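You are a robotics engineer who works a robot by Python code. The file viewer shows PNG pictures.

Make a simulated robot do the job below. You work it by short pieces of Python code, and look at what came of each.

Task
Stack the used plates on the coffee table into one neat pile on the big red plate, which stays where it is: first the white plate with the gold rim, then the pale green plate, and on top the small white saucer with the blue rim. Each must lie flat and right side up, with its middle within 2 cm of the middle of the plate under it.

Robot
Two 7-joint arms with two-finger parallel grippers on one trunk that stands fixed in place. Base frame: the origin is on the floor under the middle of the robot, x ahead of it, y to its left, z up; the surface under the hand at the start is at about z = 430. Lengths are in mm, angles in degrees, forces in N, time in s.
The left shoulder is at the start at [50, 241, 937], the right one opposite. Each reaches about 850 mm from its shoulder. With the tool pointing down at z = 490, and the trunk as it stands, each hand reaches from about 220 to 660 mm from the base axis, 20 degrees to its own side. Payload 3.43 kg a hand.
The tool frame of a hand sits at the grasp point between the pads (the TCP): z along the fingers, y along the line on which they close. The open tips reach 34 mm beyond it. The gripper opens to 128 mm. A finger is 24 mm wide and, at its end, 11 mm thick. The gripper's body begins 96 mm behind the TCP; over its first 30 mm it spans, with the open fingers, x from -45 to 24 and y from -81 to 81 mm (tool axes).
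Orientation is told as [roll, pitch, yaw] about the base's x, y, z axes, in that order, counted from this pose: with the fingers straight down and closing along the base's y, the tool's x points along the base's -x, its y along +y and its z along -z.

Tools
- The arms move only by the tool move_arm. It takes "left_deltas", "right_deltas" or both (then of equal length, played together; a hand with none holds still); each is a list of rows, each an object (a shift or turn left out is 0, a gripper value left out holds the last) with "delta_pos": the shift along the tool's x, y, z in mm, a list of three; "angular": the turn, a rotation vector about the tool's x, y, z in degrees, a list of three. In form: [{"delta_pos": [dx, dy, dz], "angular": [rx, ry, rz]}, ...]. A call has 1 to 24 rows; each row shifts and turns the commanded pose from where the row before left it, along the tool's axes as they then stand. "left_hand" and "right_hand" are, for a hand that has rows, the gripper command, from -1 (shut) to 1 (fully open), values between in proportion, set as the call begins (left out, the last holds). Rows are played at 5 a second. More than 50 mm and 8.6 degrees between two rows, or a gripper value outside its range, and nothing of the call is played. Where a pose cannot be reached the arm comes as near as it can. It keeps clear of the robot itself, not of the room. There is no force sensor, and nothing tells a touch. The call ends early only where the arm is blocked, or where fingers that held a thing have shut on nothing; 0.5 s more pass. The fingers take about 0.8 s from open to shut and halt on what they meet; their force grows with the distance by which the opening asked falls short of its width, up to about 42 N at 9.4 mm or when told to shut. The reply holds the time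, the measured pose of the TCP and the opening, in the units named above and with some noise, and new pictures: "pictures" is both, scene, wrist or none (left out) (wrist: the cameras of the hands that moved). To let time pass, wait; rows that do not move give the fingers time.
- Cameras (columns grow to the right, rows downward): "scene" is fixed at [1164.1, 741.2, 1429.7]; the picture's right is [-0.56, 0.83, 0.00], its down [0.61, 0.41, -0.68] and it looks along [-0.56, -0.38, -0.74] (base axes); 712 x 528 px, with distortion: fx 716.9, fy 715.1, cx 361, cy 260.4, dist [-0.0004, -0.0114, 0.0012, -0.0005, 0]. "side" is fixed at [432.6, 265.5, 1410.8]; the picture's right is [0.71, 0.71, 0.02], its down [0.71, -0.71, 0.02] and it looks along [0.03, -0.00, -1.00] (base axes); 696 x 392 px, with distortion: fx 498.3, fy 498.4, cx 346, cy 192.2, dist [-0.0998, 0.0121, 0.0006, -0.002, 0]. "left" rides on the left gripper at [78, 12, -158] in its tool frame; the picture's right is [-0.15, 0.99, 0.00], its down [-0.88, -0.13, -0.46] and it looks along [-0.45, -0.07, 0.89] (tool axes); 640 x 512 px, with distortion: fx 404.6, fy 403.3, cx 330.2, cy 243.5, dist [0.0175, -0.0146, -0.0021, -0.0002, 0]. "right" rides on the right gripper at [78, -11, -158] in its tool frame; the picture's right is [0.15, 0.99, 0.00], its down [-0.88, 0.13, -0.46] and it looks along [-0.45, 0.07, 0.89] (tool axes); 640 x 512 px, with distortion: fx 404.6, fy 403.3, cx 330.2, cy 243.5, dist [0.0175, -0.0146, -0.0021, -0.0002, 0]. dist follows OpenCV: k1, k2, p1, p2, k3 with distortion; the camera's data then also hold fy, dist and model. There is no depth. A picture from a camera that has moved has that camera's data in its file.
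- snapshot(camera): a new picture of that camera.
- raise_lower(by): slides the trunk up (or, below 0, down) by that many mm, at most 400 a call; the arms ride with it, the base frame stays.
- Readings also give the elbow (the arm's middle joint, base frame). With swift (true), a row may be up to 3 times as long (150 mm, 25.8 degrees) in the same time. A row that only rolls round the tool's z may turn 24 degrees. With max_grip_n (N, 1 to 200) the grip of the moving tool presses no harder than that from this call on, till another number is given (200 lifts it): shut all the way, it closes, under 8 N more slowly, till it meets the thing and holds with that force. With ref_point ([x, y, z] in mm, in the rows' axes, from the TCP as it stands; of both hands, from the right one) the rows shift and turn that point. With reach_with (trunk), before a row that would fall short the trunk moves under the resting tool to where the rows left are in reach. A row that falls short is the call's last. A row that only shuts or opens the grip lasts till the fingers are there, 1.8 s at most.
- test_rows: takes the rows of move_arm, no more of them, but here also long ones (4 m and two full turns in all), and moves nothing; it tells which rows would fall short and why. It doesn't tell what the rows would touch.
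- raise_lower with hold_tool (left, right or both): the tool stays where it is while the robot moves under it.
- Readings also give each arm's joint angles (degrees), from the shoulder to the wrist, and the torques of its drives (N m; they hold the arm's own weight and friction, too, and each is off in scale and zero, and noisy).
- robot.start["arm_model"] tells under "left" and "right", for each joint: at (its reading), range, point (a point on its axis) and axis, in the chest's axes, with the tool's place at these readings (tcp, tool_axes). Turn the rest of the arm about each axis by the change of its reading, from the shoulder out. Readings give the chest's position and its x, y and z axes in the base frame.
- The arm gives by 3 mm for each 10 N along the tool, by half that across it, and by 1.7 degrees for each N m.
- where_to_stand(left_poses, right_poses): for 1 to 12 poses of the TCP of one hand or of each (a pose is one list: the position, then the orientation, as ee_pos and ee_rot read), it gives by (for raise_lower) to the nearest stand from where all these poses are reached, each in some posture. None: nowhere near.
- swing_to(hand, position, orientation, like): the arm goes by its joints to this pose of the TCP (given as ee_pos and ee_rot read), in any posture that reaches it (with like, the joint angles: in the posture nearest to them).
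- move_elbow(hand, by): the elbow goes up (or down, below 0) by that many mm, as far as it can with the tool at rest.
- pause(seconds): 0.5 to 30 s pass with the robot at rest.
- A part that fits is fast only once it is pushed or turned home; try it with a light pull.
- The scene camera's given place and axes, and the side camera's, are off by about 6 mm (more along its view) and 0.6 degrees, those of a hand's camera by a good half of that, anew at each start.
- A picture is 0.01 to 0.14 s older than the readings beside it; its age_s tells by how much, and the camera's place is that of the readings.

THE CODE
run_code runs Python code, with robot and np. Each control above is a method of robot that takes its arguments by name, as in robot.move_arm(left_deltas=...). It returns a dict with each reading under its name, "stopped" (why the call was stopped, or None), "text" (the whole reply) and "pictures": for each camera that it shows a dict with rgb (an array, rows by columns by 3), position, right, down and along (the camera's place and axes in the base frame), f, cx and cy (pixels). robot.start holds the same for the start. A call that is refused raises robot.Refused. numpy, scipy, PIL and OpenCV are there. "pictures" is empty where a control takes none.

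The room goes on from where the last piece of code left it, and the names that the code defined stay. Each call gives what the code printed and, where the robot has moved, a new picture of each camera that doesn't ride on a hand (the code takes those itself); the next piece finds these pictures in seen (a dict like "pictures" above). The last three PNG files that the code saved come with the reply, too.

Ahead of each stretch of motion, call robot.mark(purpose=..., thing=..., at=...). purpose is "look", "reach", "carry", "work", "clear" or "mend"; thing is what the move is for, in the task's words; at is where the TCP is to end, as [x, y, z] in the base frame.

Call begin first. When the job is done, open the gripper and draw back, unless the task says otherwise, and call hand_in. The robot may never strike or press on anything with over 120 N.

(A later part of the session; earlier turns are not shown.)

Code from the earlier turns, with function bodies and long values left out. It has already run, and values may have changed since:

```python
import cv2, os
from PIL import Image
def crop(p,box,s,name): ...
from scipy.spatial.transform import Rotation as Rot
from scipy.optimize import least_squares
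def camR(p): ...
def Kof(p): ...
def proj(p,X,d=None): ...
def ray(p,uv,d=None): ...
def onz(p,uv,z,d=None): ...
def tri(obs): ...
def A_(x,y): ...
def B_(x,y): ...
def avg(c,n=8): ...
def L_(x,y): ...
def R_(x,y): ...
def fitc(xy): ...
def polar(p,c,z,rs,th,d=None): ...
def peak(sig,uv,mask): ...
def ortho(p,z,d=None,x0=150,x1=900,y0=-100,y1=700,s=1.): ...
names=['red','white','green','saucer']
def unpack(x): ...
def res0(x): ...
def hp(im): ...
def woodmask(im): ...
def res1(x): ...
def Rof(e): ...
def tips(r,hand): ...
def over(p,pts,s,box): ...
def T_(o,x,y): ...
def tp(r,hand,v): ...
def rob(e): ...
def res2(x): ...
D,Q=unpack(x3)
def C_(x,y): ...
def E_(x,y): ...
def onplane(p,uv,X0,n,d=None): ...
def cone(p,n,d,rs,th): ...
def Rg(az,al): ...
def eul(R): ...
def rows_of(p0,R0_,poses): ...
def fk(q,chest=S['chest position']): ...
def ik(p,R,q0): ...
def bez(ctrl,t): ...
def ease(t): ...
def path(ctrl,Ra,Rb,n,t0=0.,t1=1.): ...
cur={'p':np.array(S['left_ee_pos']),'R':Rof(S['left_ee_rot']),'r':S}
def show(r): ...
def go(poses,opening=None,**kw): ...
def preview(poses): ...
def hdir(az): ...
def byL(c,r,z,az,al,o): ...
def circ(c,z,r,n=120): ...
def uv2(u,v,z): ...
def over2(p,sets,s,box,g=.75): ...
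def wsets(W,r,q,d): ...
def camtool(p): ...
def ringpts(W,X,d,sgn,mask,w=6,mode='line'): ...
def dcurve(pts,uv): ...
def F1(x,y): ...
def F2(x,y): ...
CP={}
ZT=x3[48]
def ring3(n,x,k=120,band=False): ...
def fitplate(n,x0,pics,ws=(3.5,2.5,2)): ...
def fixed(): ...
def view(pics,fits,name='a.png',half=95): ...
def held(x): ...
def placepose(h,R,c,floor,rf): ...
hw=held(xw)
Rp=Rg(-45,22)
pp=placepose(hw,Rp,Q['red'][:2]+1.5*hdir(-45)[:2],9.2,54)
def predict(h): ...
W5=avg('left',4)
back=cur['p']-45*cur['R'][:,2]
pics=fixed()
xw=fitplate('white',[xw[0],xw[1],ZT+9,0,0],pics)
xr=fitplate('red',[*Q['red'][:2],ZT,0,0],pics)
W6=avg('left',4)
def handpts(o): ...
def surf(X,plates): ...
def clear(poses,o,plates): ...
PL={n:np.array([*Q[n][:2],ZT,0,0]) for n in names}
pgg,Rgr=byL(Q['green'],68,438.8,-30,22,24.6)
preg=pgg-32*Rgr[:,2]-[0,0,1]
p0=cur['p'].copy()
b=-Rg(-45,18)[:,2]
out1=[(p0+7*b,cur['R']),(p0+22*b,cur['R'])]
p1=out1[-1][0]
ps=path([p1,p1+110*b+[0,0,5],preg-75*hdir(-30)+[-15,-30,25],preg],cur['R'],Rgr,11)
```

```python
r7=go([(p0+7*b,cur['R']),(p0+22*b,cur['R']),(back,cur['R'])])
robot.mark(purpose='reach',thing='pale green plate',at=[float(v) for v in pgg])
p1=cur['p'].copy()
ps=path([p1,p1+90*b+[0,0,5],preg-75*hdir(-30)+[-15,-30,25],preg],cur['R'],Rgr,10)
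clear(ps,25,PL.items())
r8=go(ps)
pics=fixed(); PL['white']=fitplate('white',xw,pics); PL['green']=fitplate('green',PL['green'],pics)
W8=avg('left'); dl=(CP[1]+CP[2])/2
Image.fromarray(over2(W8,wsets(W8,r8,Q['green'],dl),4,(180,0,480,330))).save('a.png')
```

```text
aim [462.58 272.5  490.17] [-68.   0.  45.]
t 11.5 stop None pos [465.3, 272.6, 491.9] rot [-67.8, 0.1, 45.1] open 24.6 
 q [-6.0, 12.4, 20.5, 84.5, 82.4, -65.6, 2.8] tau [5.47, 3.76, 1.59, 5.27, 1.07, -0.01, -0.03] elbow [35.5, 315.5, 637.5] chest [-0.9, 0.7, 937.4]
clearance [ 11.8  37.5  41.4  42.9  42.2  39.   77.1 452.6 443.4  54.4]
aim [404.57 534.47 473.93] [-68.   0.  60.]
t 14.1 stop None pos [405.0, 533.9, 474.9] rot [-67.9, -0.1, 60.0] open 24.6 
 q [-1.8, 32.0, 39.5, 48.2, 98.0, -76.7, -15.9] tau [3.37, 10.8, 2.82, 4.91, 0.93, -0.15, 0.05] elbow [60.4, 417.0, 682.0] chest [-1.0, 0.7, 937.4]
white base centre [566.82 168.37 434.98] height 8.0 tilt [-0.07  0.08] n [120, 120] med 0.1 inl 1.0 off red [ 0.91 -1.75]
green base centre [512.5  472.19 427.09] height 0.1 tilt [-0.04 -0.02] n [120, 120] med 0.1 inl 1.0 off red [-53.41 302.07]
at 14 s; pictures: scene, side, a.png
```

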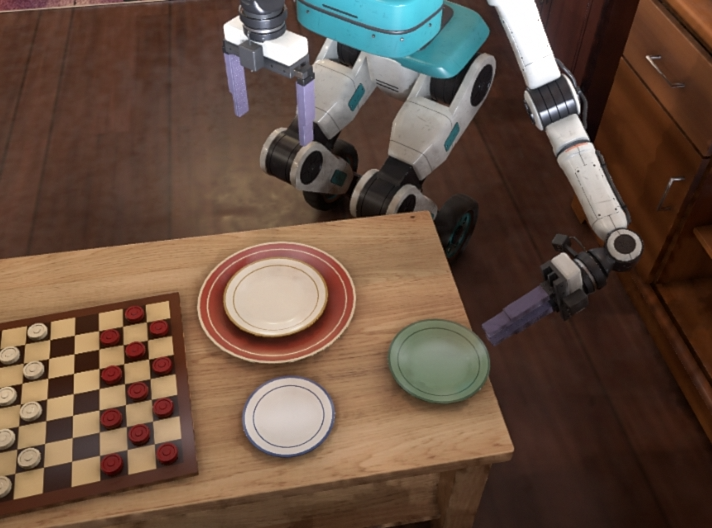

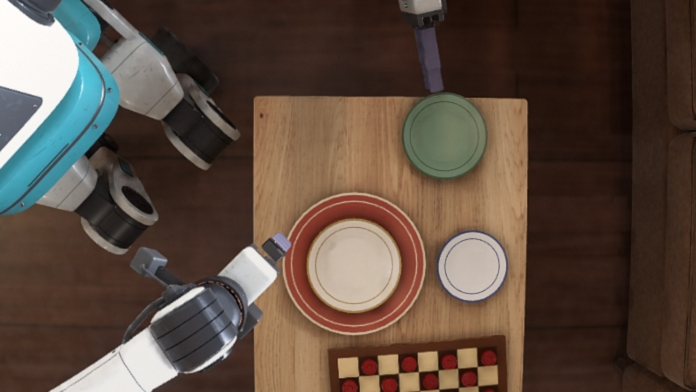

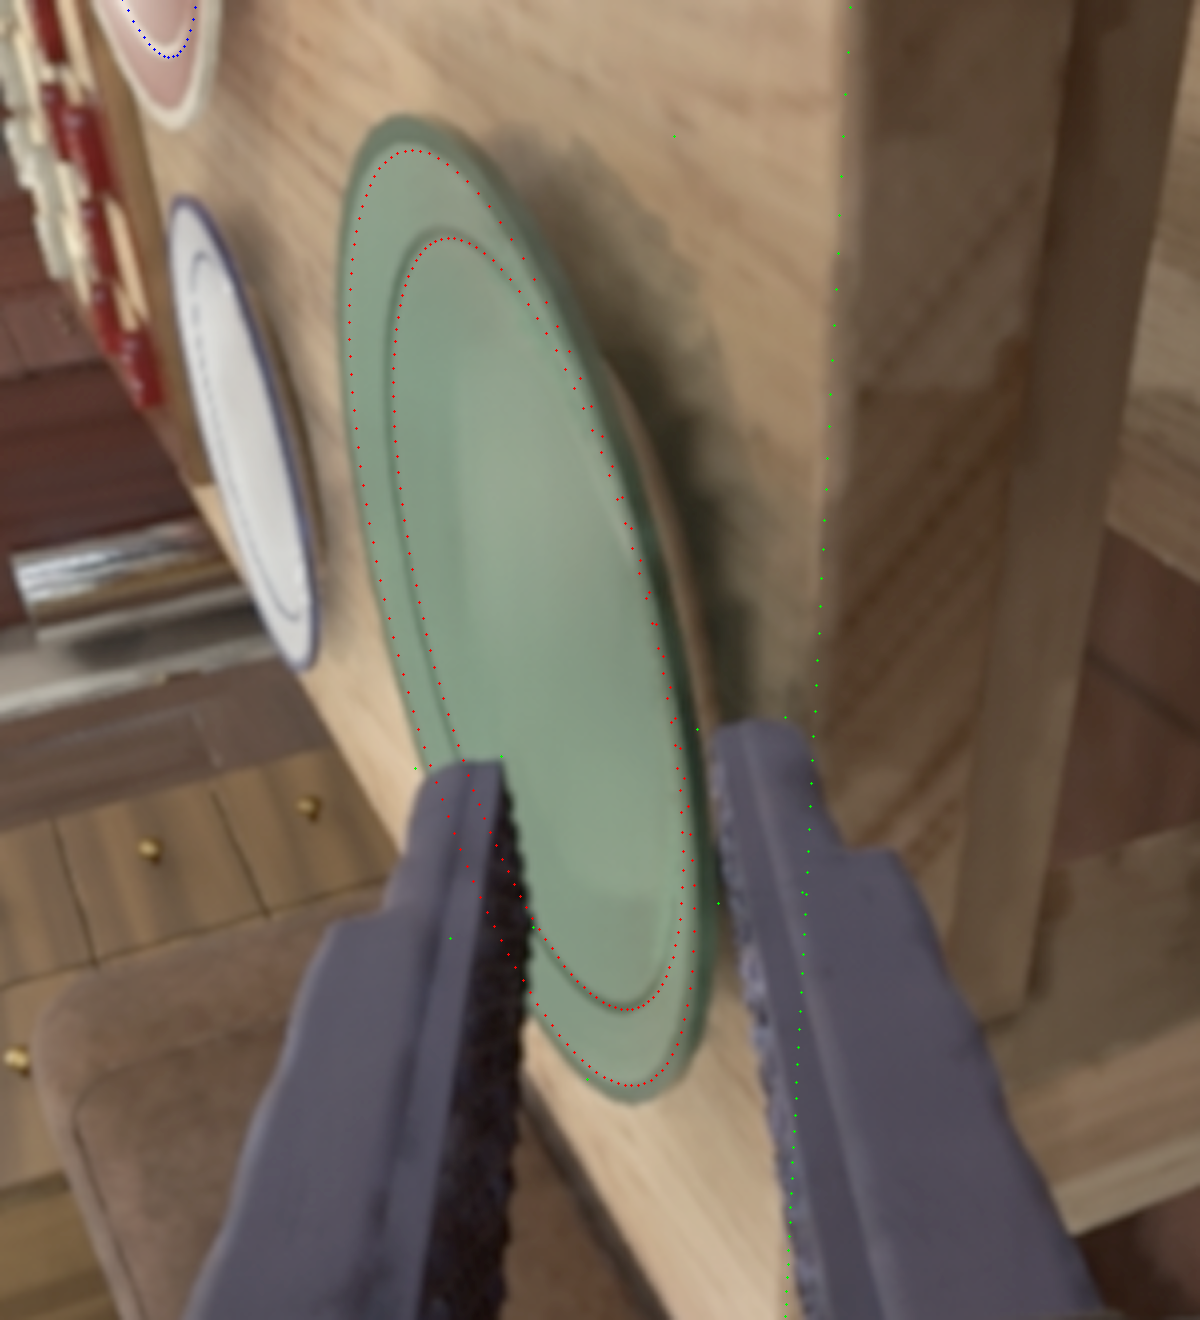

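```python
def locate(W,n,x,az,o,R):
    X=ring3(n,x,360); d=dl.copy(); mask=np.ones((512,640),np.uint8); mask[185:,:318]=0; mask[68:235,315:]=0
    for w in (5,3.5):
        pw=ringpts(W,X[::3],d,-1,mask,w)
        s=least_squares(lambda d:np.r_[rob(dcurve(pw,proj(W,X,d))/.3),(d-dl)/[3,3,3,.15,.15,.15]],d); d=s.x
    px=np.array([331.05,186.45])+np.array([47.5,-5.7])*o/22.2/2
    cc,v=ray(W,[px],d); L=cc+v[0]*(192/(v[0]@R[:,2]))
    print('d',d,len(pw),'L r',-(L-x[:3])@hdir(az),'z',L[2],'lat',(L-x[:3])@R[:,0])
    La=cur['p']+R@[0,o/2,34]; print('aimed r',-(La-x[:3])@hdir(az),'z',La[2])
locate(W8,'green',PL['green'],-30,24.6,Rgr)
```

```text
d [ 1.48  0.87  0.73 -0.01 -0.21  0.21] 70 L r 97.8510126509864 z 448.2450552569373 lat 10.46042189121491
aimed r 97.69173536751997 z 449.7874109893092
at 14 s; pictures: none, as the robot has not moved
```

```python
G_=lambda r,z: byL(Q['green'],r,z,-30,22,24.6)
r9=go([G_(90,446.5),G_(79,442.6),G_(72,440.1),G_(68.5,438.9)])
r10=go([(cur['p'],cur['R'])],opening=0)
W10=avg('left',4)
if 0.3<r10['left_opening']<9:
    robot.mark(purpose='carry',thing='pale green plate',at=[483.,217.,484.])
    p0=cur['p'].copy()
    r11=go([(p0+[0,0,4],Rgr),(p0+[0,-1,16],Rgr),(p0+[1,-4,33],Rgr),(p0+[2,-12,48],Rgr)])
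W11=avg('left',4)
Image.fromarray(np.hstack([over2(W10,[],3,(180,0,460,330)),over2(W11,[],3,(180,0,460,330))])).save('b.png')
pics=fixed(); xg=fitplate('green',[Q['green'][0]+3,Q['green'][1]-13,ZT+50,1.5,2.6],pics); view(pics,[('green',xg)])
```

```text
aim [429.83 519.89 463.04] [-68.   0.  60.]
t 15.4 stop None pos [429.7, 521.0, 464.7] rot [-68.0, -0.1, 60.0] open 24.7 
 q [2.3, 31.0, 37.1, 45.2, 96.4, -74.6, -17.1] tau [4.5, 8.72, 1.59, 4.45, 0.68, -0.05, 0.03] elbow [78.1, 413.0, 678.2] chest [-1.1, 0.6, 937.4]
aim [429.83 519.89 463.04] [-68.   0.  60.]
t 17.0 stop None pos [430.2, 520.9, 464.6] rot [-67.6, -0.1, 60.0] open 2.4 
 q [2.1, 30.9, 36.9, 45.9, 96.1, -74.3, -16.5] tau [5.05, 10.2, 2.91, 5.25, 1.49, -0.39, 0.03] elbow [77.4, 411.8, 676.4] chest [-0.9, 0.8, 937.4]
aim [431.83 507.89 511.04] [-68.   0.  60.]
t 18.8 stop None pos [431.9, 509.1, 510.5] rot [-67.6, 0.0, 60.0] open 2.4 
 q [-4.2, 29.1, 38.3, 63.2, 95.2, -72.8, -4.3] tau [5.47, 10.66, 2.96, 5.83, 1.65, -0.14, -0.05] elbow [41.5, 399.4, 671.6] chest [-0.9, 0.8, 937.4]
green base centre [518.29 458.61 478.95] height 51.9 tilt [3.22 0.89] n [120, 114] med 0.1 inl 1.0 off red [-47.62 288.5 ]
at 19 s; pictures: scene, side, b.png, a.png
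```

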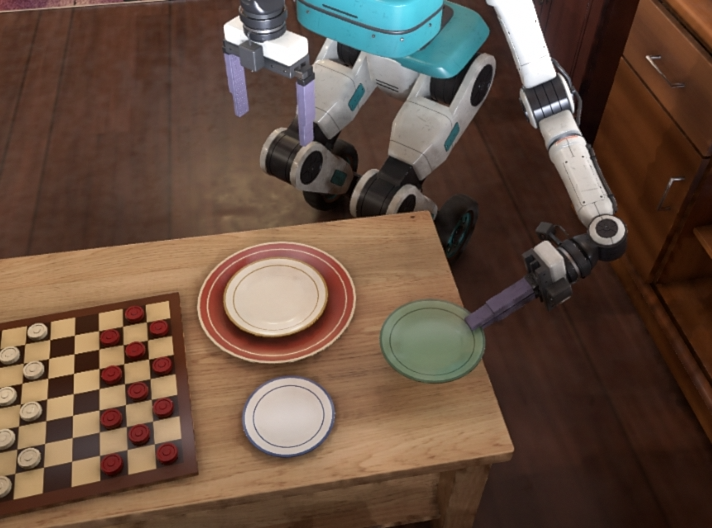

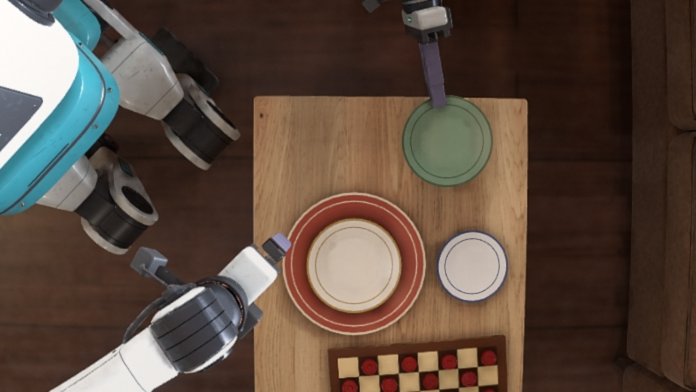

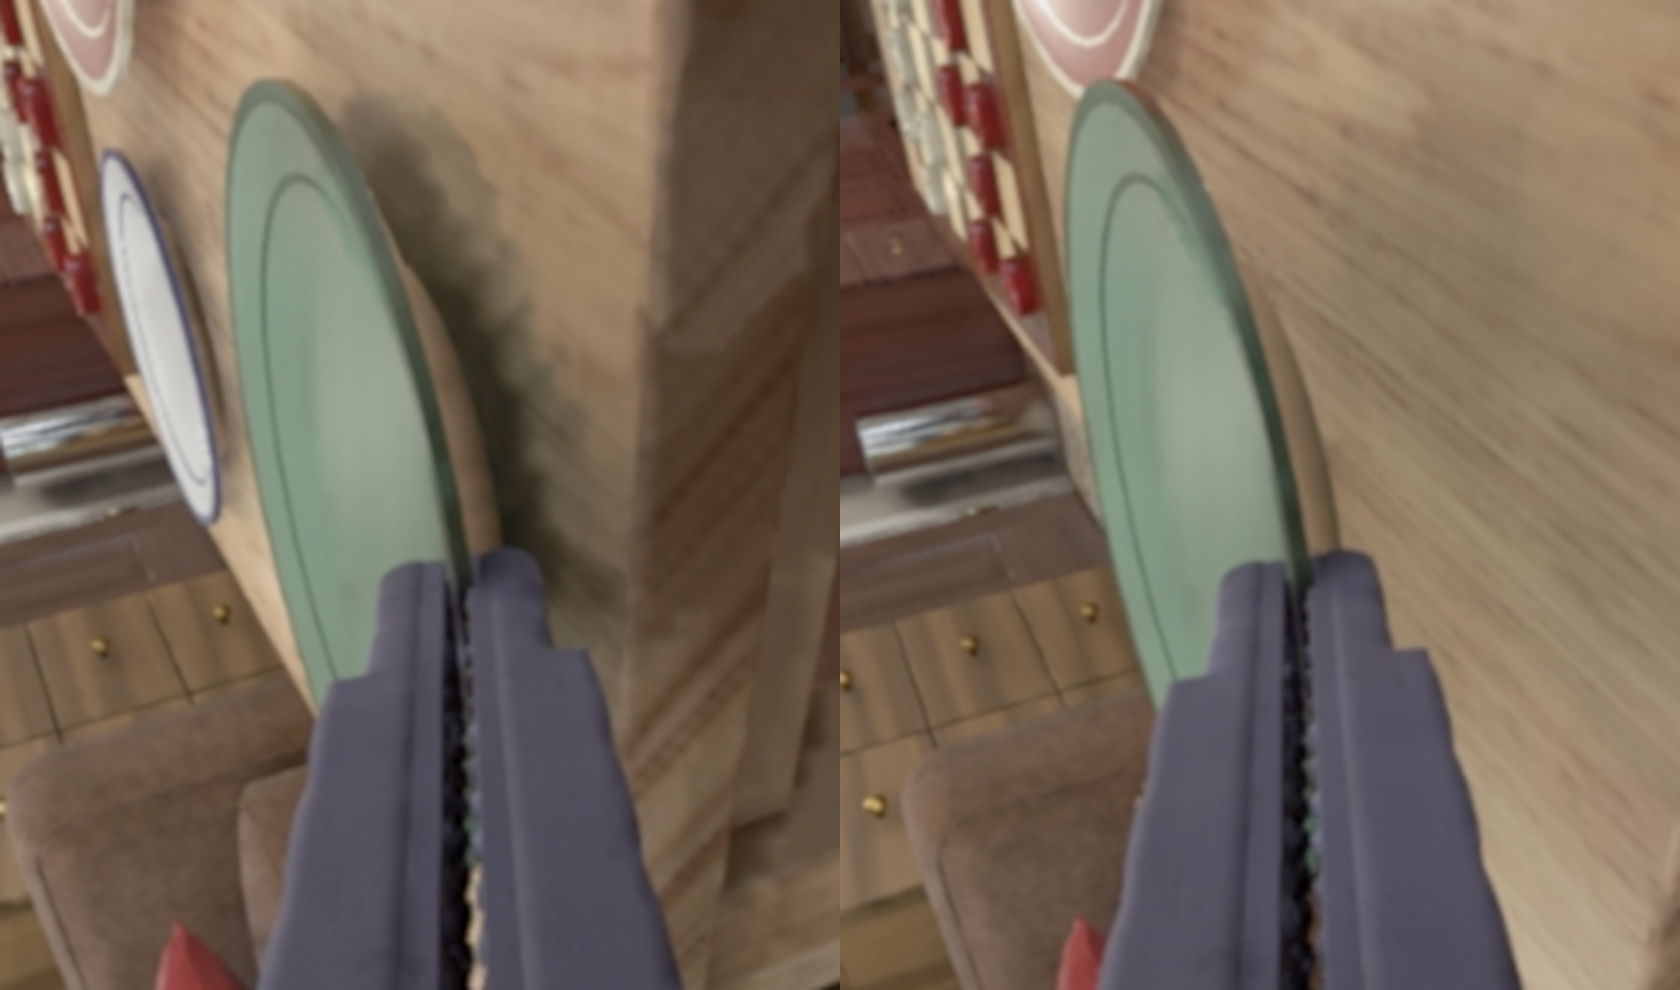

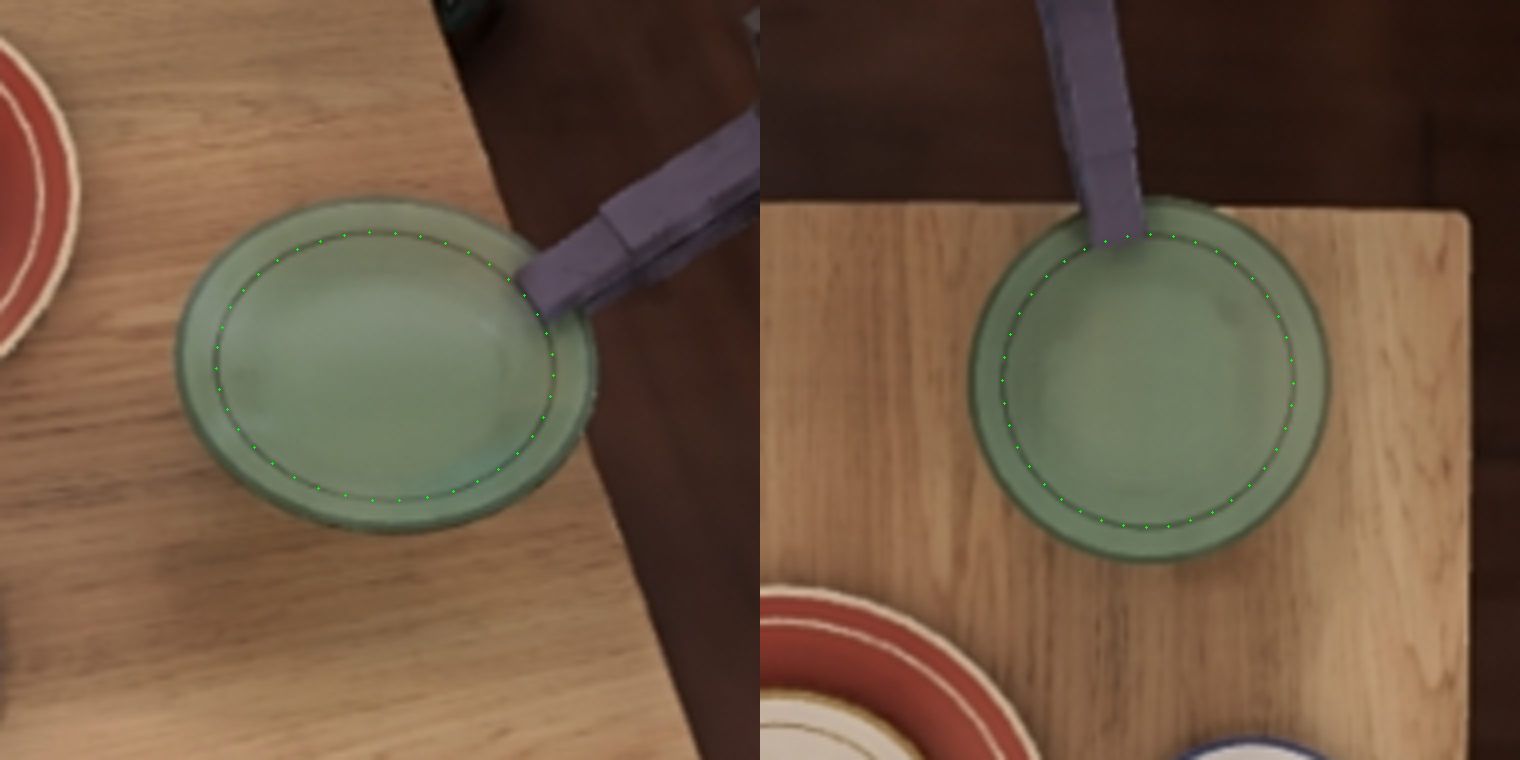

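```python
hg=held(xg)
def Rfor(h,az,tilt):
    R=Rg(az,22); n=R@h[1]; m=np.cos(np.radians(tilt))*np.array([0,0,1.])+np.sin(np.radians(tilt))*hdir(az)
    ax=np.cross(n,m); return Rot.from_rotvec(ax/np.linalg.norm(ax)*np.arcsin(np.linalg.norm(ax))).as_matrix()@R
Rp=Rfor(hg,-30,5.8)
cg=(PL['white'][:2]+Q['red'][:2])/2+1.0*hdir(-30)[:2]
pp=placepose(hg,Rp,cg,16.2,49); print(pp,eul(Rp))
p0=cur['p'].copy()
ps=path([p0,p0+[12,-80,20],pp+[-4,22,58],pp],cur['R'],Rp,12)
clear(ps,3,[('red',PL['red']),('white',PL['white']),('saucer',PL['saucer'])]); print([round((p+R@hg[0])[2]-ZT) for p,R in ps])
t=robot.test_rows(left_deltas=rows_of(cur['p'],cur['R'],ps))['text']; print(t)
assert 'every row' in t
robot.mark(purpose='carry',thing='pale green plate',at=[float(v) for v in pp])
r12=go(ps)
pics=fixed(); print(predict(hg)); xg=fitplate('green',predict(hg),pics); view(pics,[('green',xg)])
W12=avg('left',4); Image.fromarray(over2(W12,[],3,(180,0,460,330))).save('b.png')
locate(W12,'green',xg,-30,2.4,cur['R'])
```

```text
tilt at placing 5.799999999999928 [ 0.09 -0.05  0.99]
[483.09 217.86 486.12] [-64.58   2.32  60.31]
clearance [60.9 64.5 68.1 71.2 73.3 74.  72.9 49.5 49.  26.8 17.6  8.3]
[55, 58, 61, 64, 66, 66, 64, 61, 54, 44, 32, 21]
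every row is in reach
aim [483.09 217.86 486.12] [-64.58   2.32  60.31]
t 21.7 stop None pos [484.2, 217.7, 486.2] rot [-64.4, 2.5, 60.1] open 2.4 
 q [-10.5, 2.0, 13.7, 95.8, 62.9, -47.8, 22.1] tau [6.18, 1.45, 0.5, 7.15, 1.09, 0.48, -0.03] elbow [12.4, 255.4, 630.2] chest [-0.9, 0.7, 937.4]
[567.23 168.74 448.17   2.9    5.01]
green base centre [567.85 167.48 449.88] height 22.9 tilt [2.54 4.32] n [108, 110] med 0.09 inl 0.96 off red [ 1.94 -2.64]
d [ 1.98 -0.49  2.8   0.2   0.42  0.01] 56 L r 65.6731965484104 z 468.4785994712927 lat 9.945933140782435
aimed r 68.39745824555382 z 470.4592266194826
at 22 s; pictures: scene, side, a.png, b.png
```

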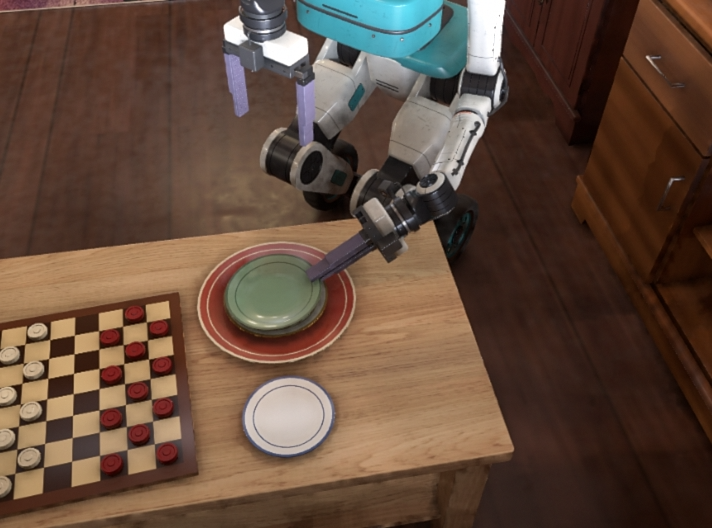

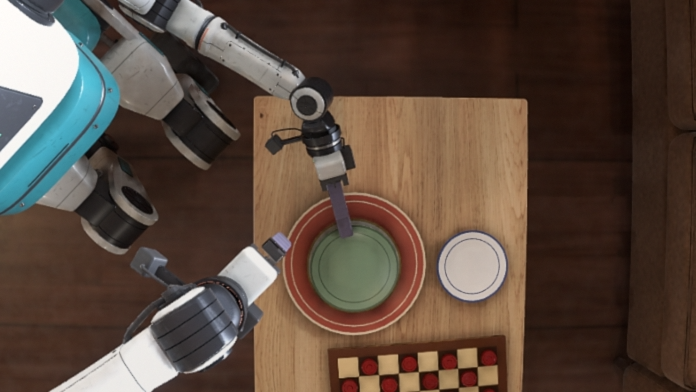

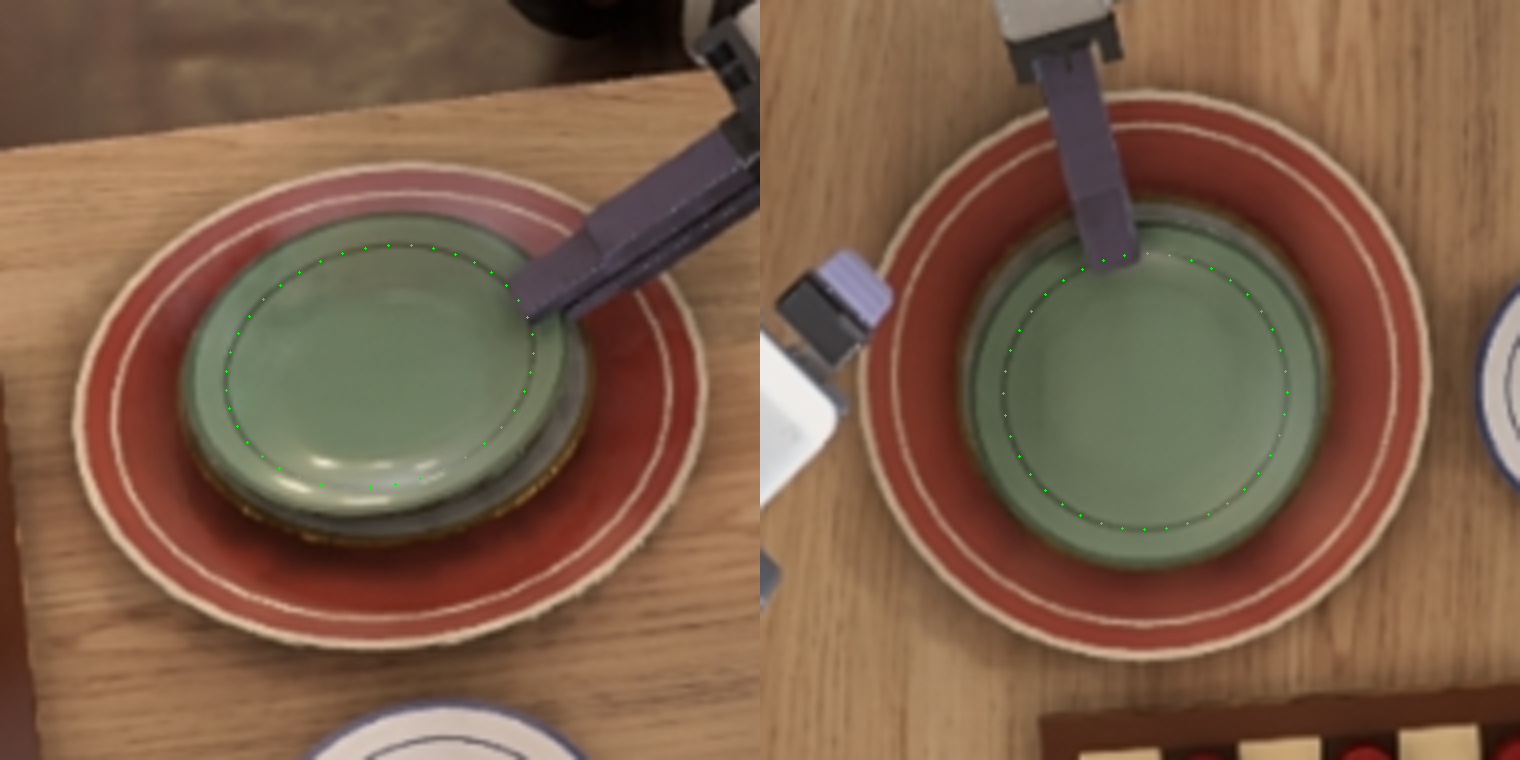

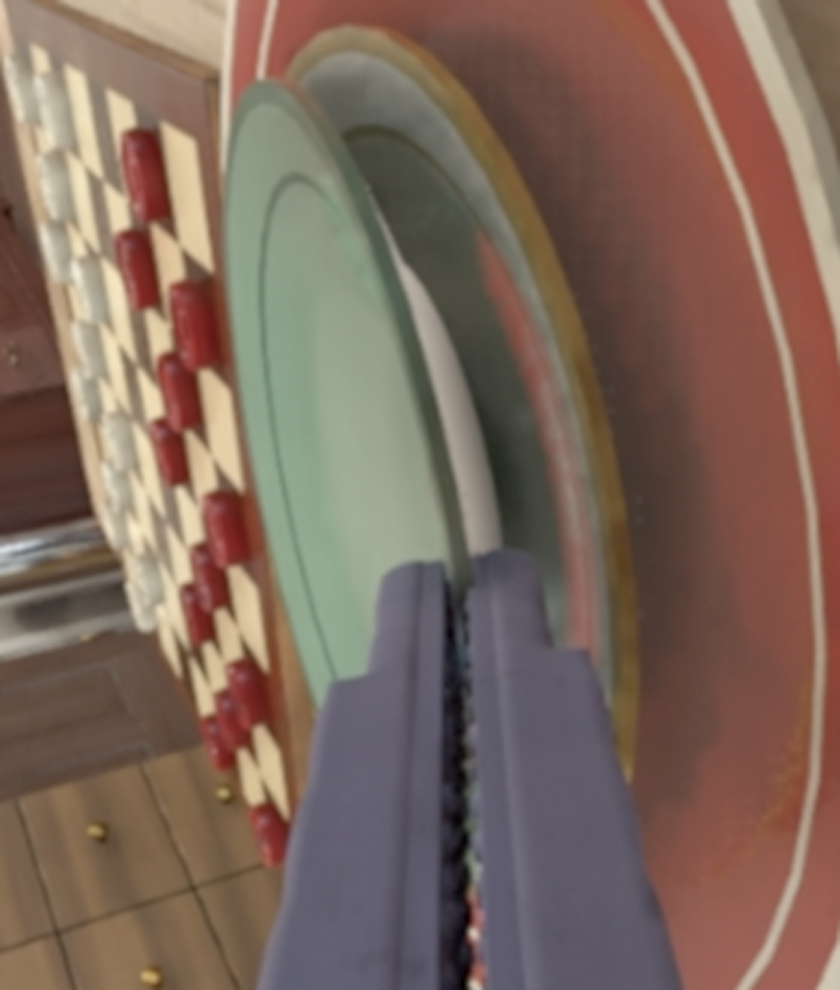

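```python
def pitch(R,az,a): return Rot.from_rotvec(np.radians(a)*np.cross([0,0,1.],hdir(az))).as_matrix()@R
def ease_out(o,az,steps,slope):
    L=cur['p']+cur['R']@[0,o/2,34]; out=[]
    for dr,da in steps:
        R=pitch(cur['R'],az,da); out.append((L-dr*hdir(az)+[0,0,dr*slope]-R@[0,o/2,34],R))
    return out
ps=ease_out(17,-30,[(3,2),(9,4.5),(17,6.5),(27,7.5)],.315)
robot.mark(purpose='clear',thing='pale green plate',at=[float(v) for v in ps[-1][0]])
r13=go([(cur['p'],cur['R'])],opening=17)
pics=fixed(); xg=fitplate('green',[xg[0],xg[1],ZT+19,1,2],pics)
r14=go(ps)
pics=fixed(); xg=fitplate('green',[xg[0],xg[1],ZT+16.5,0,0],pics); xr=fitplate('red',PL['red'],pics); view(pics,[('green',xg),('red',xr)])
W14=avg('left',4); Image.fromarray(over2(W14,[],3,(180,0,460,330))).save('b.png')
```

```text
aim [483.09 217.86 486.12] [-64.58   2.32  60.31]
t 22.4 stop None pos [485.4, 217.5, 487.5] rot [-64.4, 2.5, 60.1] open 17.8 
 q [-10.4, 2.0, 13.7, 96.0, 62.6, -47.9, 22.5] tau [4.41, 0.5, 0.73, 6.14, 0.93, 0.49, -0.05] elbow [14.3, 254.7, 627.6] chest [-1.0, 0.7, 937.4]
green base centre [567.39 167.25 446.08] height 19.1 tilt [1.35 2.92] n [116, 113] med 0.1 inl 0.95 off red [ 1.48 -2.87]
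aim [462.42 229.79 497.97] [-57.08   2.26  60.61]
t 23.6 stop None pos [463.4, 230.2, 498.0] rot [-57.1, 2.4, 60.6] open 17.6 
 q [-12.8, 3.2, 14.1, 104.7, 51.6, -54.6, 35.1] tau [4.46, 1.98, 0.71, 6.05, 0.76, 0.56, -0.04] elbow [-0.8, 260.6, 631.7] chest [-1.0, 0.7, 937.4]
green base centre [566.76 167.68 443.27] height 16.2 tilt [ 0.08 -0.05] n [113, 120] med 0.09 inl 0.98 off red [ 0.86 -2.44]
red base centre [565.92 170.13 426.99] height -0.0 tilt [-0.03 -0.01] n [112, 116] med 0.1 inl 1.0 off red [0.01 0.02]
at 24 s; pictures: scene, side, a.png, b.png
```

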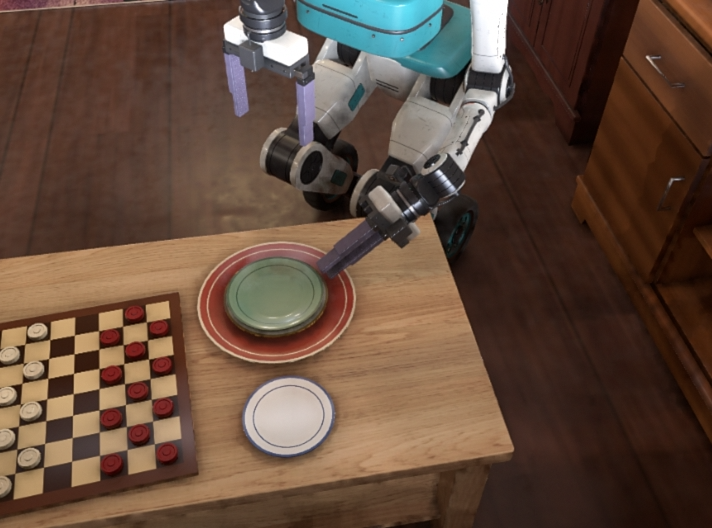

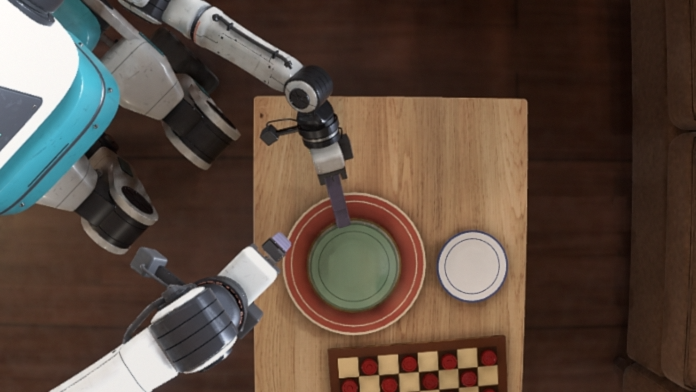

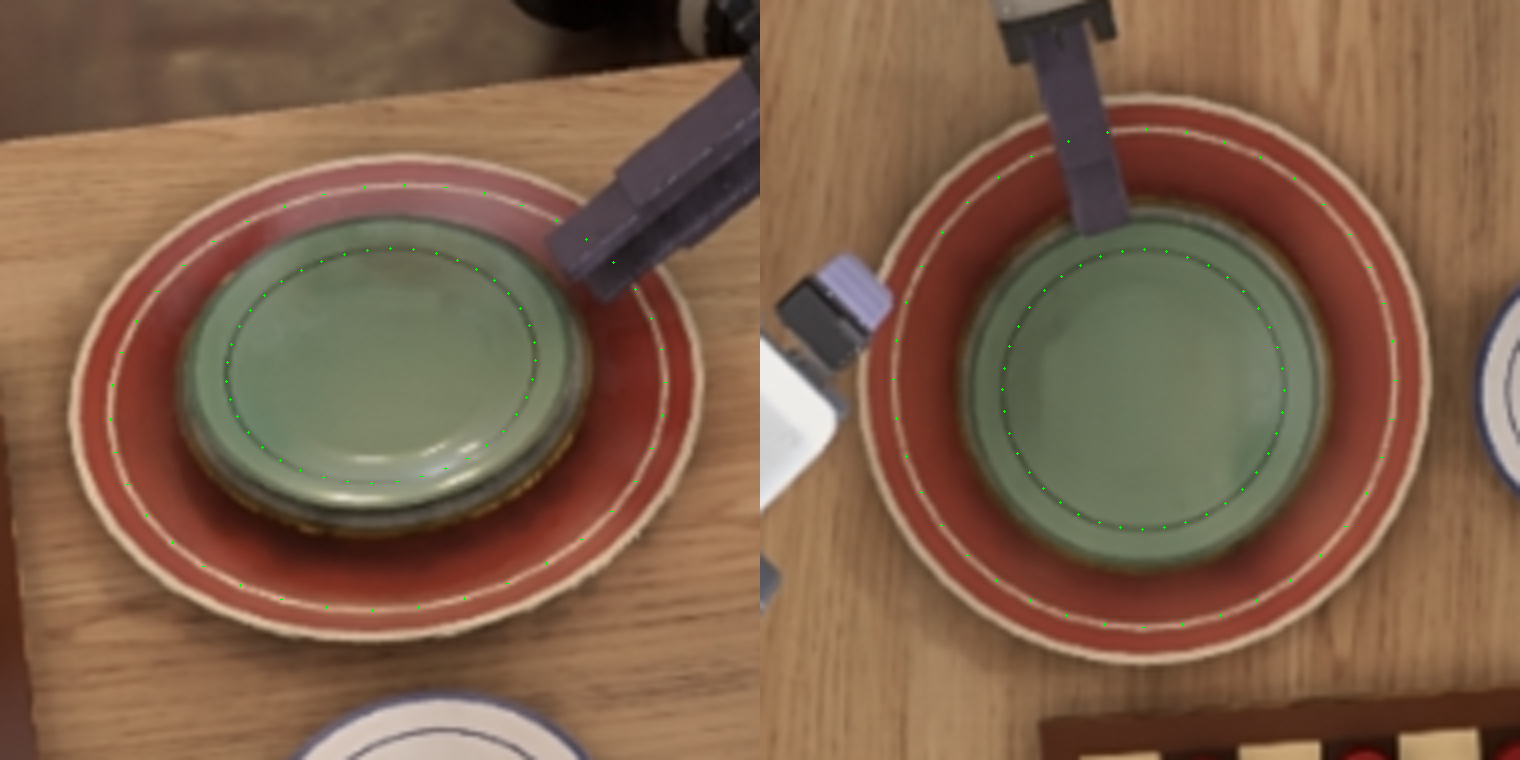

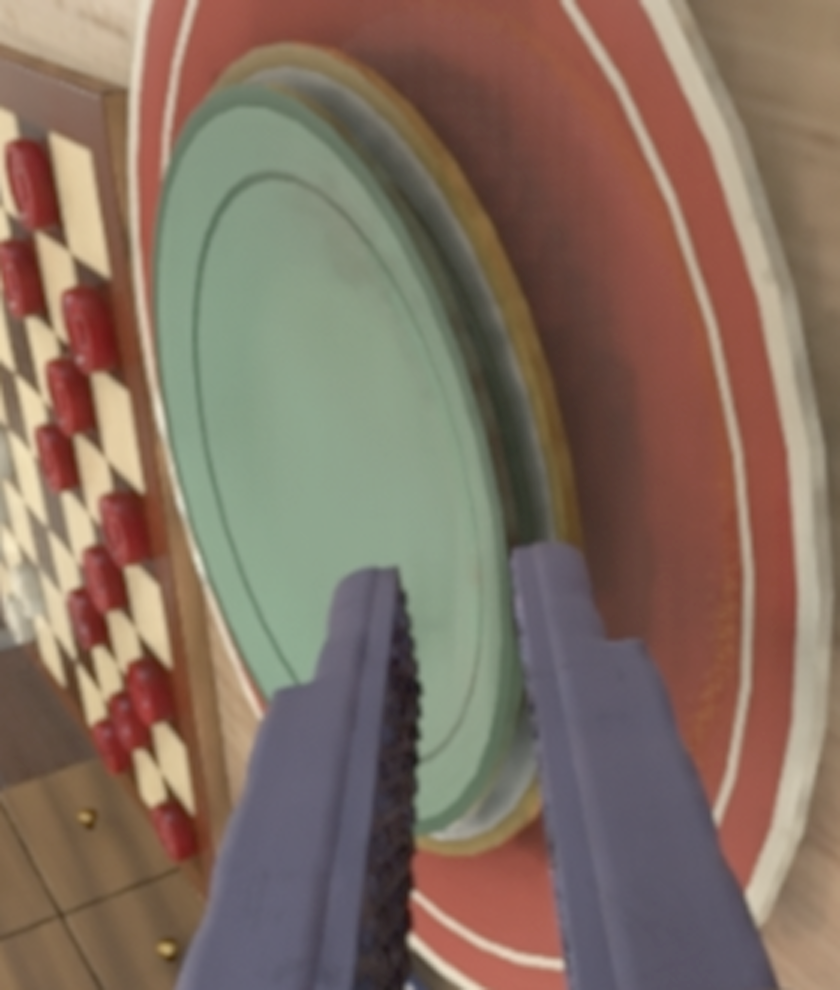

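```python
PL['green']=xg; PL['saucer']=fitplate('saucer',PL['saucer'],pics)
locate(W14,'green',xg,-30,17.6,cur['R'])
Kt=np.array([0,17.6/2+11,34])
def byK(K,az,al):
    R=Rg(az,al); return np.array(K,float)-R@Kt,R
K0=PL['saucer'][:3]-22*hdir(-32); K0[2]=ZT+8+1.3
ph,Rs=byK(K0+[0,0,9],2,36)
p0=cur['p'].copy()
ps=path([p0,p0+[5,45,45],ph+[-40,-8,70],ph],cur['R'],Rs,11)
clear(ps,17.6,PL.items())
K1=uv2(np.array([640.]),-24,K0[2])[0]; Kc=uv2(np.array([722.]),110,K0[2])[0]
dr=[byK(bez([K0,Kc,K1],ease(k/14))-[0,0,2],2-34*ease(k/14),36) for k in range(15)]
preview(ps+dr[::2]+[byL(uv2(np.array([640.]),-3,0)[0],53,430,-33,13,17.6),byL(uv2(np.array([640.]),-3,0)[0],85,440,-33,13,17.6)])
```

```text
saucer base centre [736.17 332.29 426.98] height -0.0 tilt [0.02 0.  ] n [120, 120] med 0.1 inl 1.0 off red [170.27 162.17]
d [ 0.86  0.94  2.22  0.05 -0.23  0.04] 63 L r 97.67097164697495 z 470.84226949752997 lat 9.511303347765082
aimed r 97.65236274813496 z 472.1246751025872
clearance [29.3 39.  46.7 50.3 49.1 48.9 61.8 39.6 31.8 19.7  8.7]
[466. 239. 507.] [-12.   3.  15. 106.  50. -55.  37.] 0.0 elb [  2. 265. 632.] wr [294. 336. 636.] 13.7 1.5
[479. 253. 517.] [-10.   3.  16. 106.  48. -56.  40.] 0.0 elb [ 13. 266. 630.] wr [303. 343. 647.] 21.4 2.3
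[501. 268. 525.] [ -7.   3.  17. 104.  44. -57.  44.] 0.0 elb [ 33. 266. 628.] wr [321. 348. 656.] 27.5 3.0
[528. 283. 531.] [ -2.   3.  17. 101.  40. -57.  47.] 0.0 elb [ 59. 265. 628.] wr [345. 351. 663.] 31.8 3.4
[560. 297. 533.] [  4.   3.  17.  96.  36. -55.  50.] 0.0 elb [ 88. 263. 630.] wr [373. 352. 666.] 34.4 3.7
[592. 310. 531.] [  9.   2.  18.  90.  31. -53.  53.] 0.0 elb [119. 260. 636.] wr [403. 352. 666.] 35.3 3.8
[625. 321. 526.] [ 15.   2.  18.  82.  26. -50.  55.] 0.0 elb [148. 257. 644.] wr [434. 350. 662.] 34.4 3.7
[654. 330. 518.] [ 21.   1.  19.  74.  22. -45.  57.] 0.0 elb [176. 256. 655.] wr [462. 348. 655.] 31.8 3.4
[677. 337. 506.] [ 26.   1.  19.  65.  18. -40.  58.] 0.0 elb [200. 255. 666.] wr [486. 344. 644.] 27.5 3.0
[694. 342. 492.] [ 29.   1.  20.  56.  16. -34.  60.] 0.0 elb [218. 255. 677.] wr [502. 340. 631.] 21.5 2.3
[702. 343. 481.] [ 32.   1.  20.  51.  14. -30.  60.] 0.0 elb [229. 256. 685.] wr [511. 337. 620.] 13.8 1.5
[702. 343. 470.] [ 32.   2.  20.  47.  16. -28.  59.] 0.0 elb [231. 259. 687.] wr [511. 337. 609.] 11.0 0.0
[679. 359. 470.] [ 27.   5.  18.  54.  25. -32.  54.] 0.0 elb [208. 274. 673.] wr [488. 362. 609.] 27.4 2.9
[641. 383. 470.] [ 21.   9.  18.  62.  37. -39.  45.] 0.0 elb [174. 298. 659.] wr [451. 403. 609.] 45.1 4.9
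[593. 411. 470.] [ 13.  14.  21.  68.  50. -46.  35.] 0.0 elb [136. 325. 651.] wr [406. 450. 609.] 55.3 6.0
[541. 436. 470.] [  7.  19.  25.  72.  61. -53.  25.] 0.0 elb [100. 349. 651.] wr [359. 496. 609.] 58.4 6.4
[490. 456. 470.] [  1.  22.  29.  73.  70. -61.  16.] 0.0 elb [ 70. 367. 654.] wr [316. 535. 609.] 54.8 6.0
[448. 471. 470.] [ -4.  24.  33.  73.  76. -67.  10.] 0.0 elb [ 48. 380. 659.] wr [281. 563. 609.] 44.3 4.9
[422. 478. 470.] [ -6.  26.  35.  72.  79. -71.   6.] 0.0 elb [ 36. 387. 663.] wr [260. 579. 609.] 26.7 2.9
[380. 501. 446.] [  4.  29.  47.  31.  95. -88. -33.] 0.0 elb [ 82. 407. 677.] wr [187. 626. 499.] 53.6 23.0
[353. 518. 456.] [  1.  31.  49.  32.  97. -91. -32.] 0.0 elb [ 65. 415. 680.] wr [160. 643. 509.] 33.5 0.0
every row is in reach
at 24 s; pictures: scene, side
```

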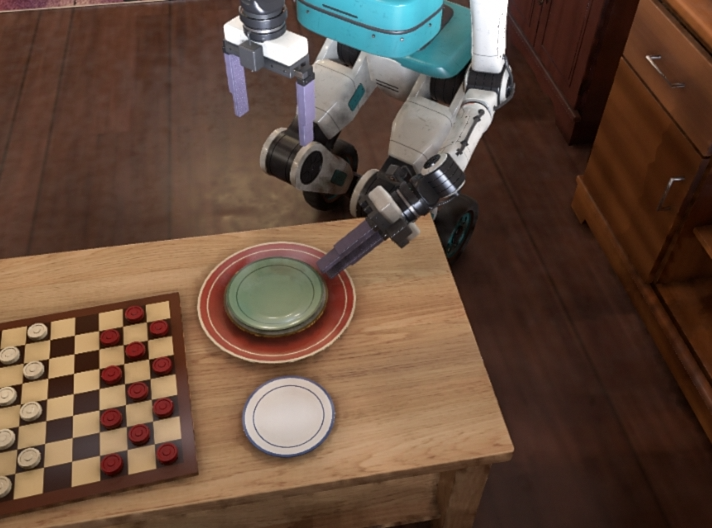

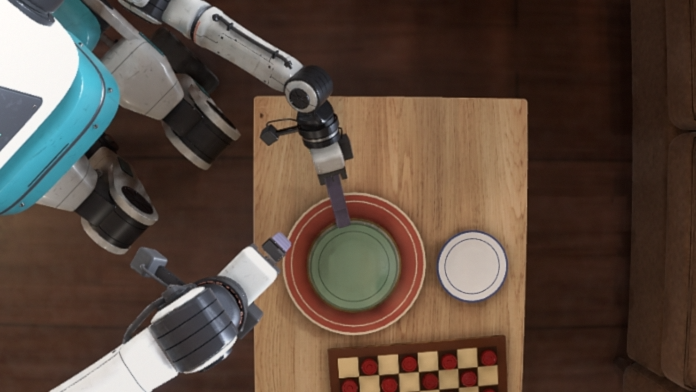

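```python
robot.mark(purpose='reach',thing='small white saucer with the blue rim',at=[float(v) for v in dr[0][0]])
r15=go(ps)
W15=avg('left')
Image.fromarray(over2(W15,wsets(W15,r15,Q['saucer'],dl),4,(200,0,500,330))).save('a.png')
print(fk(r15['left_joint angles'],r15['chest position'])[0])
```

```text
aim [701.66 343.39 481.32] [-54.   0.  92.]
t 26.3 stop None pos [703.6, 343.6, 481.9] rot [-54.0, 0.0, 92.0] open 17.6 
 q [31.9, 1.4, 20.2, 51.0, 14.1, -30.8, 60.6] tau [13.09, 0.92, -0.37, 6.23, 0.14, 0.7, 0.07] elbow [226.6, 254.4, 684.7] chest [-1.0, 0.7, 937.4]
[702.18 344.12 483.34]
at 26 s; pictures: scene, side, a.png
```

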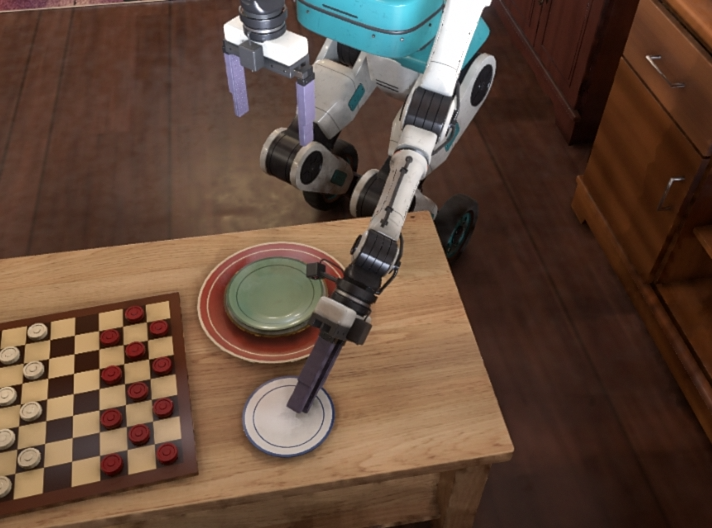

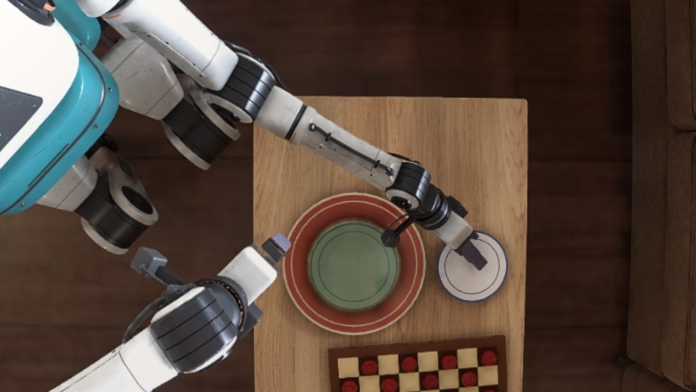

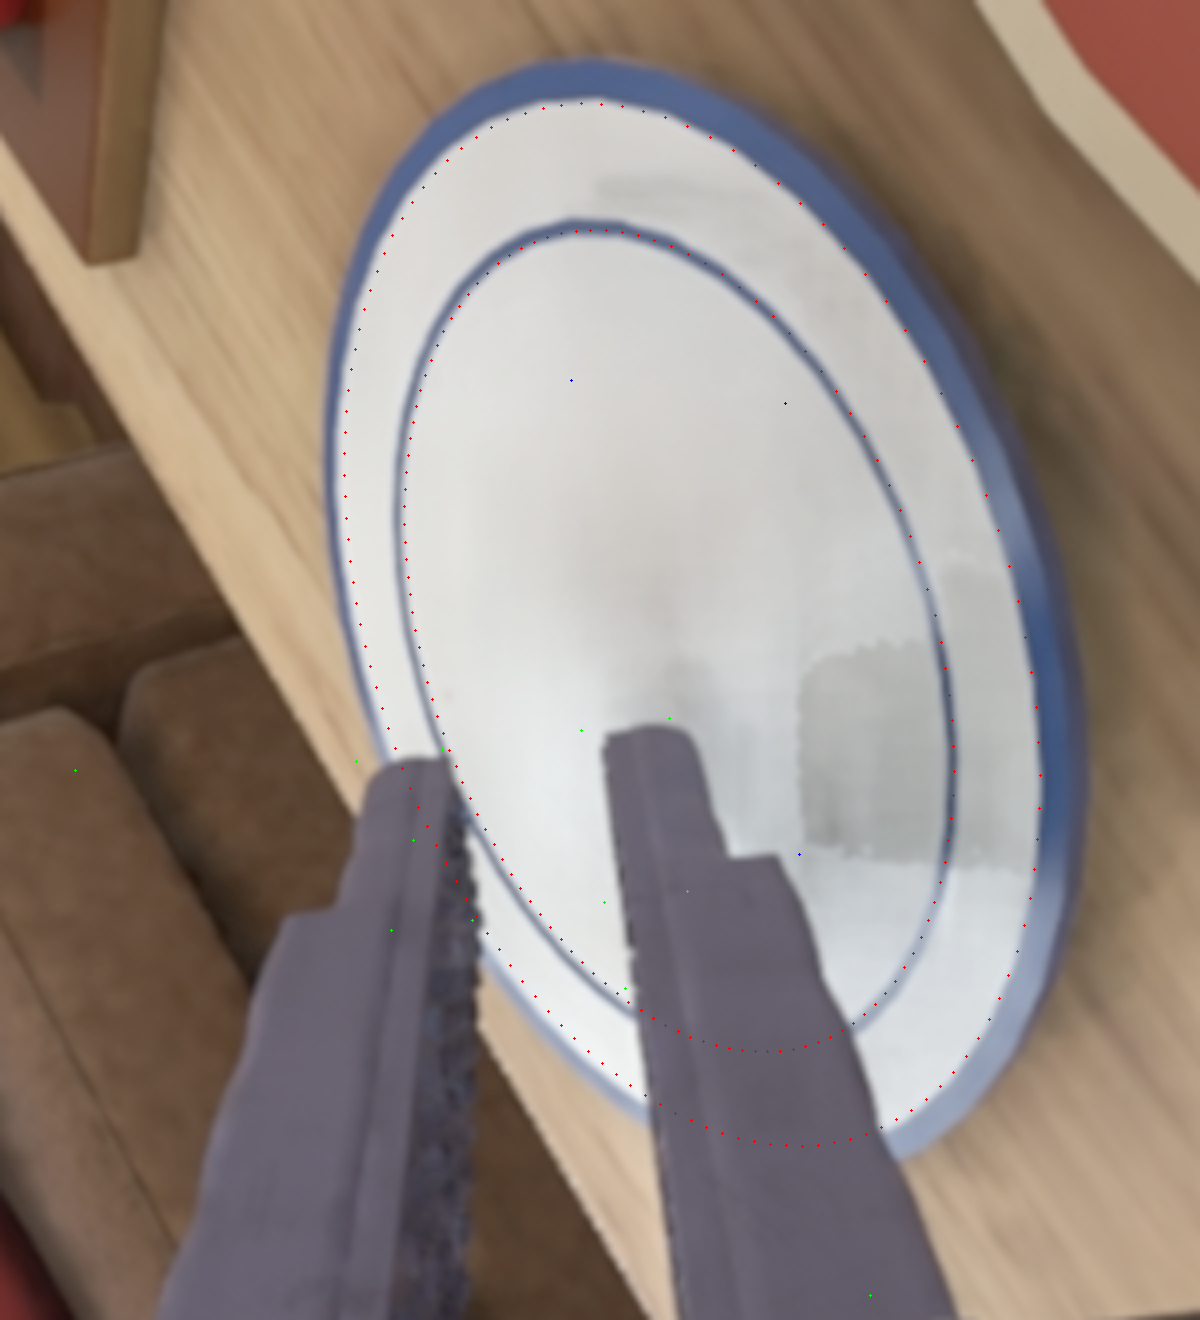

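```python
def locate2(W,n,x,az,o,R):
    X=ring3(n,x,360); d=dl.copy(); mask=np.ones((512,640),np.uint8)
    cv2.fillPoly(mask,[np.array([(290,186),(316,186),(325,240),(320,512),(200,512)]),np.array([(345,178),(378,178),(400,210),(460,360),(360,360)])],0)
    for w in (5,3.5):
        pw=ringpts(W,X[::3],d,-1,mask,w)
        s=least_squares(lambda d:np.r_[rob(dcurve(pw,proj(W,X,d))/.3),(d-dl)/[3,3,3,.15,.15,.15]],d); d=s.x
    px=np.array([331.05,186.45])+np.array([47.5,-5.7])*o/22.2/2
    cc,v=ray(W,[px],d); L=cc+v[0]*(192/(v[0]@R[:,2]))
    print('d',d,len(pw),'L r',-(L-x[:3])@hdir(az),'z',L[2],'lat',(L-x[:3])@R[:,0])
    La=cur['p']+R@[10.5,o/2,34]; print('aimed r',-(La-x[:3])@hdir(az),'z',La[2],'lat',(La-x[:3])@R[:,0])
locate2(W15,'saucer',PL['saucer'],2,17.6,cur['R'])
```

```text
d [ 1.31 -0.49  2.33 -0.03 -0.23  0.14] 89 L r 11.194550375638633 z 451.8048514693344 lat -1.639181406534355
aimed r 11.773188820993688 z 454.2153646658234 lat -1.802243876356419
at 26 s; pictures: none, as the robot has not moved
```

```python
K0[2]=ZT+8+0.6; K1[2]=ZT+8-0.3; Kc[2]=ZT+8+0.15
def DK(t): return byK(bez([K0,Kc,K1],t),2-34*t,36)
r16=go([byK(K0+[0,0,3],2,36),DK(0)])
robot.mark(purpose='work',thing='small white saucer with the blue rim',at=[float(v) for v in DK(1)[0]])
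r17=go([DK(.02),DK(.06)])
pics=fixed(); mv=bez([K0,Kc,K1],.06)-K0; print('finger moved',mv)
xs=fitplate('saucer',PL['saucer']+np.r_[mv[:2]*.9,0,0,0],pics,ws=(5,3.5,2)); print(xs-PL['saucer']); view(pics,[('saucer',xs)])
W17=avg('left',4); Image.fromarray(np.hstack([over2(W15,[],3,(200,0,500,330)),over2(W17,[],3,(200,0,500,330))])).save('b.png')
```

```text
aim [701.66 343.39 471.62] [-54.   0.  92.]
t 27.0 stop None pos [703.5, 344.3, 473.4] rot [-54.2, 0.0, 92.0] open 17.7 
 q [32.3, 1.9, 20.0, 48.4, 15.5, -28.7, 59.6] tau [11.95, 2.47, -0.94, 5.12, 0.14, 0.66, -0.04] elbow [232.6, 257.4, 684.5] chest [-1.3, 0.5, 937.5]
aim [686.06 354.43 471.57] [-54.     0.    89.96]
t 27.7 stop None pos [688.7, 353.9, 475.3] rot [-54.3, 0.2, 90.1] open 17.2 
 q [28.7, 3.8, 18.8, 53.3, 22.2, -31.8, 55.6] tau [10.48, 2.92, -0.18, 4.59, 0.07, 0.35, -0.04] elbow [215.6, 266.5, 673.1] chest [-1.1, 0.6, 937.4]
finger moved [-15.59  10.47  -0.05]
saucer base centre [722.23 341.9  426.92] height -0.1 tilt [-0.06 -0.11] n [109, 116] med 0.1 inl 0.98 off red [156.33 171.78]
[-13.94   9.61  -0.06  -0.08  -0.11]
at 28 s; pictures: scene, side, a.png, b.png
```

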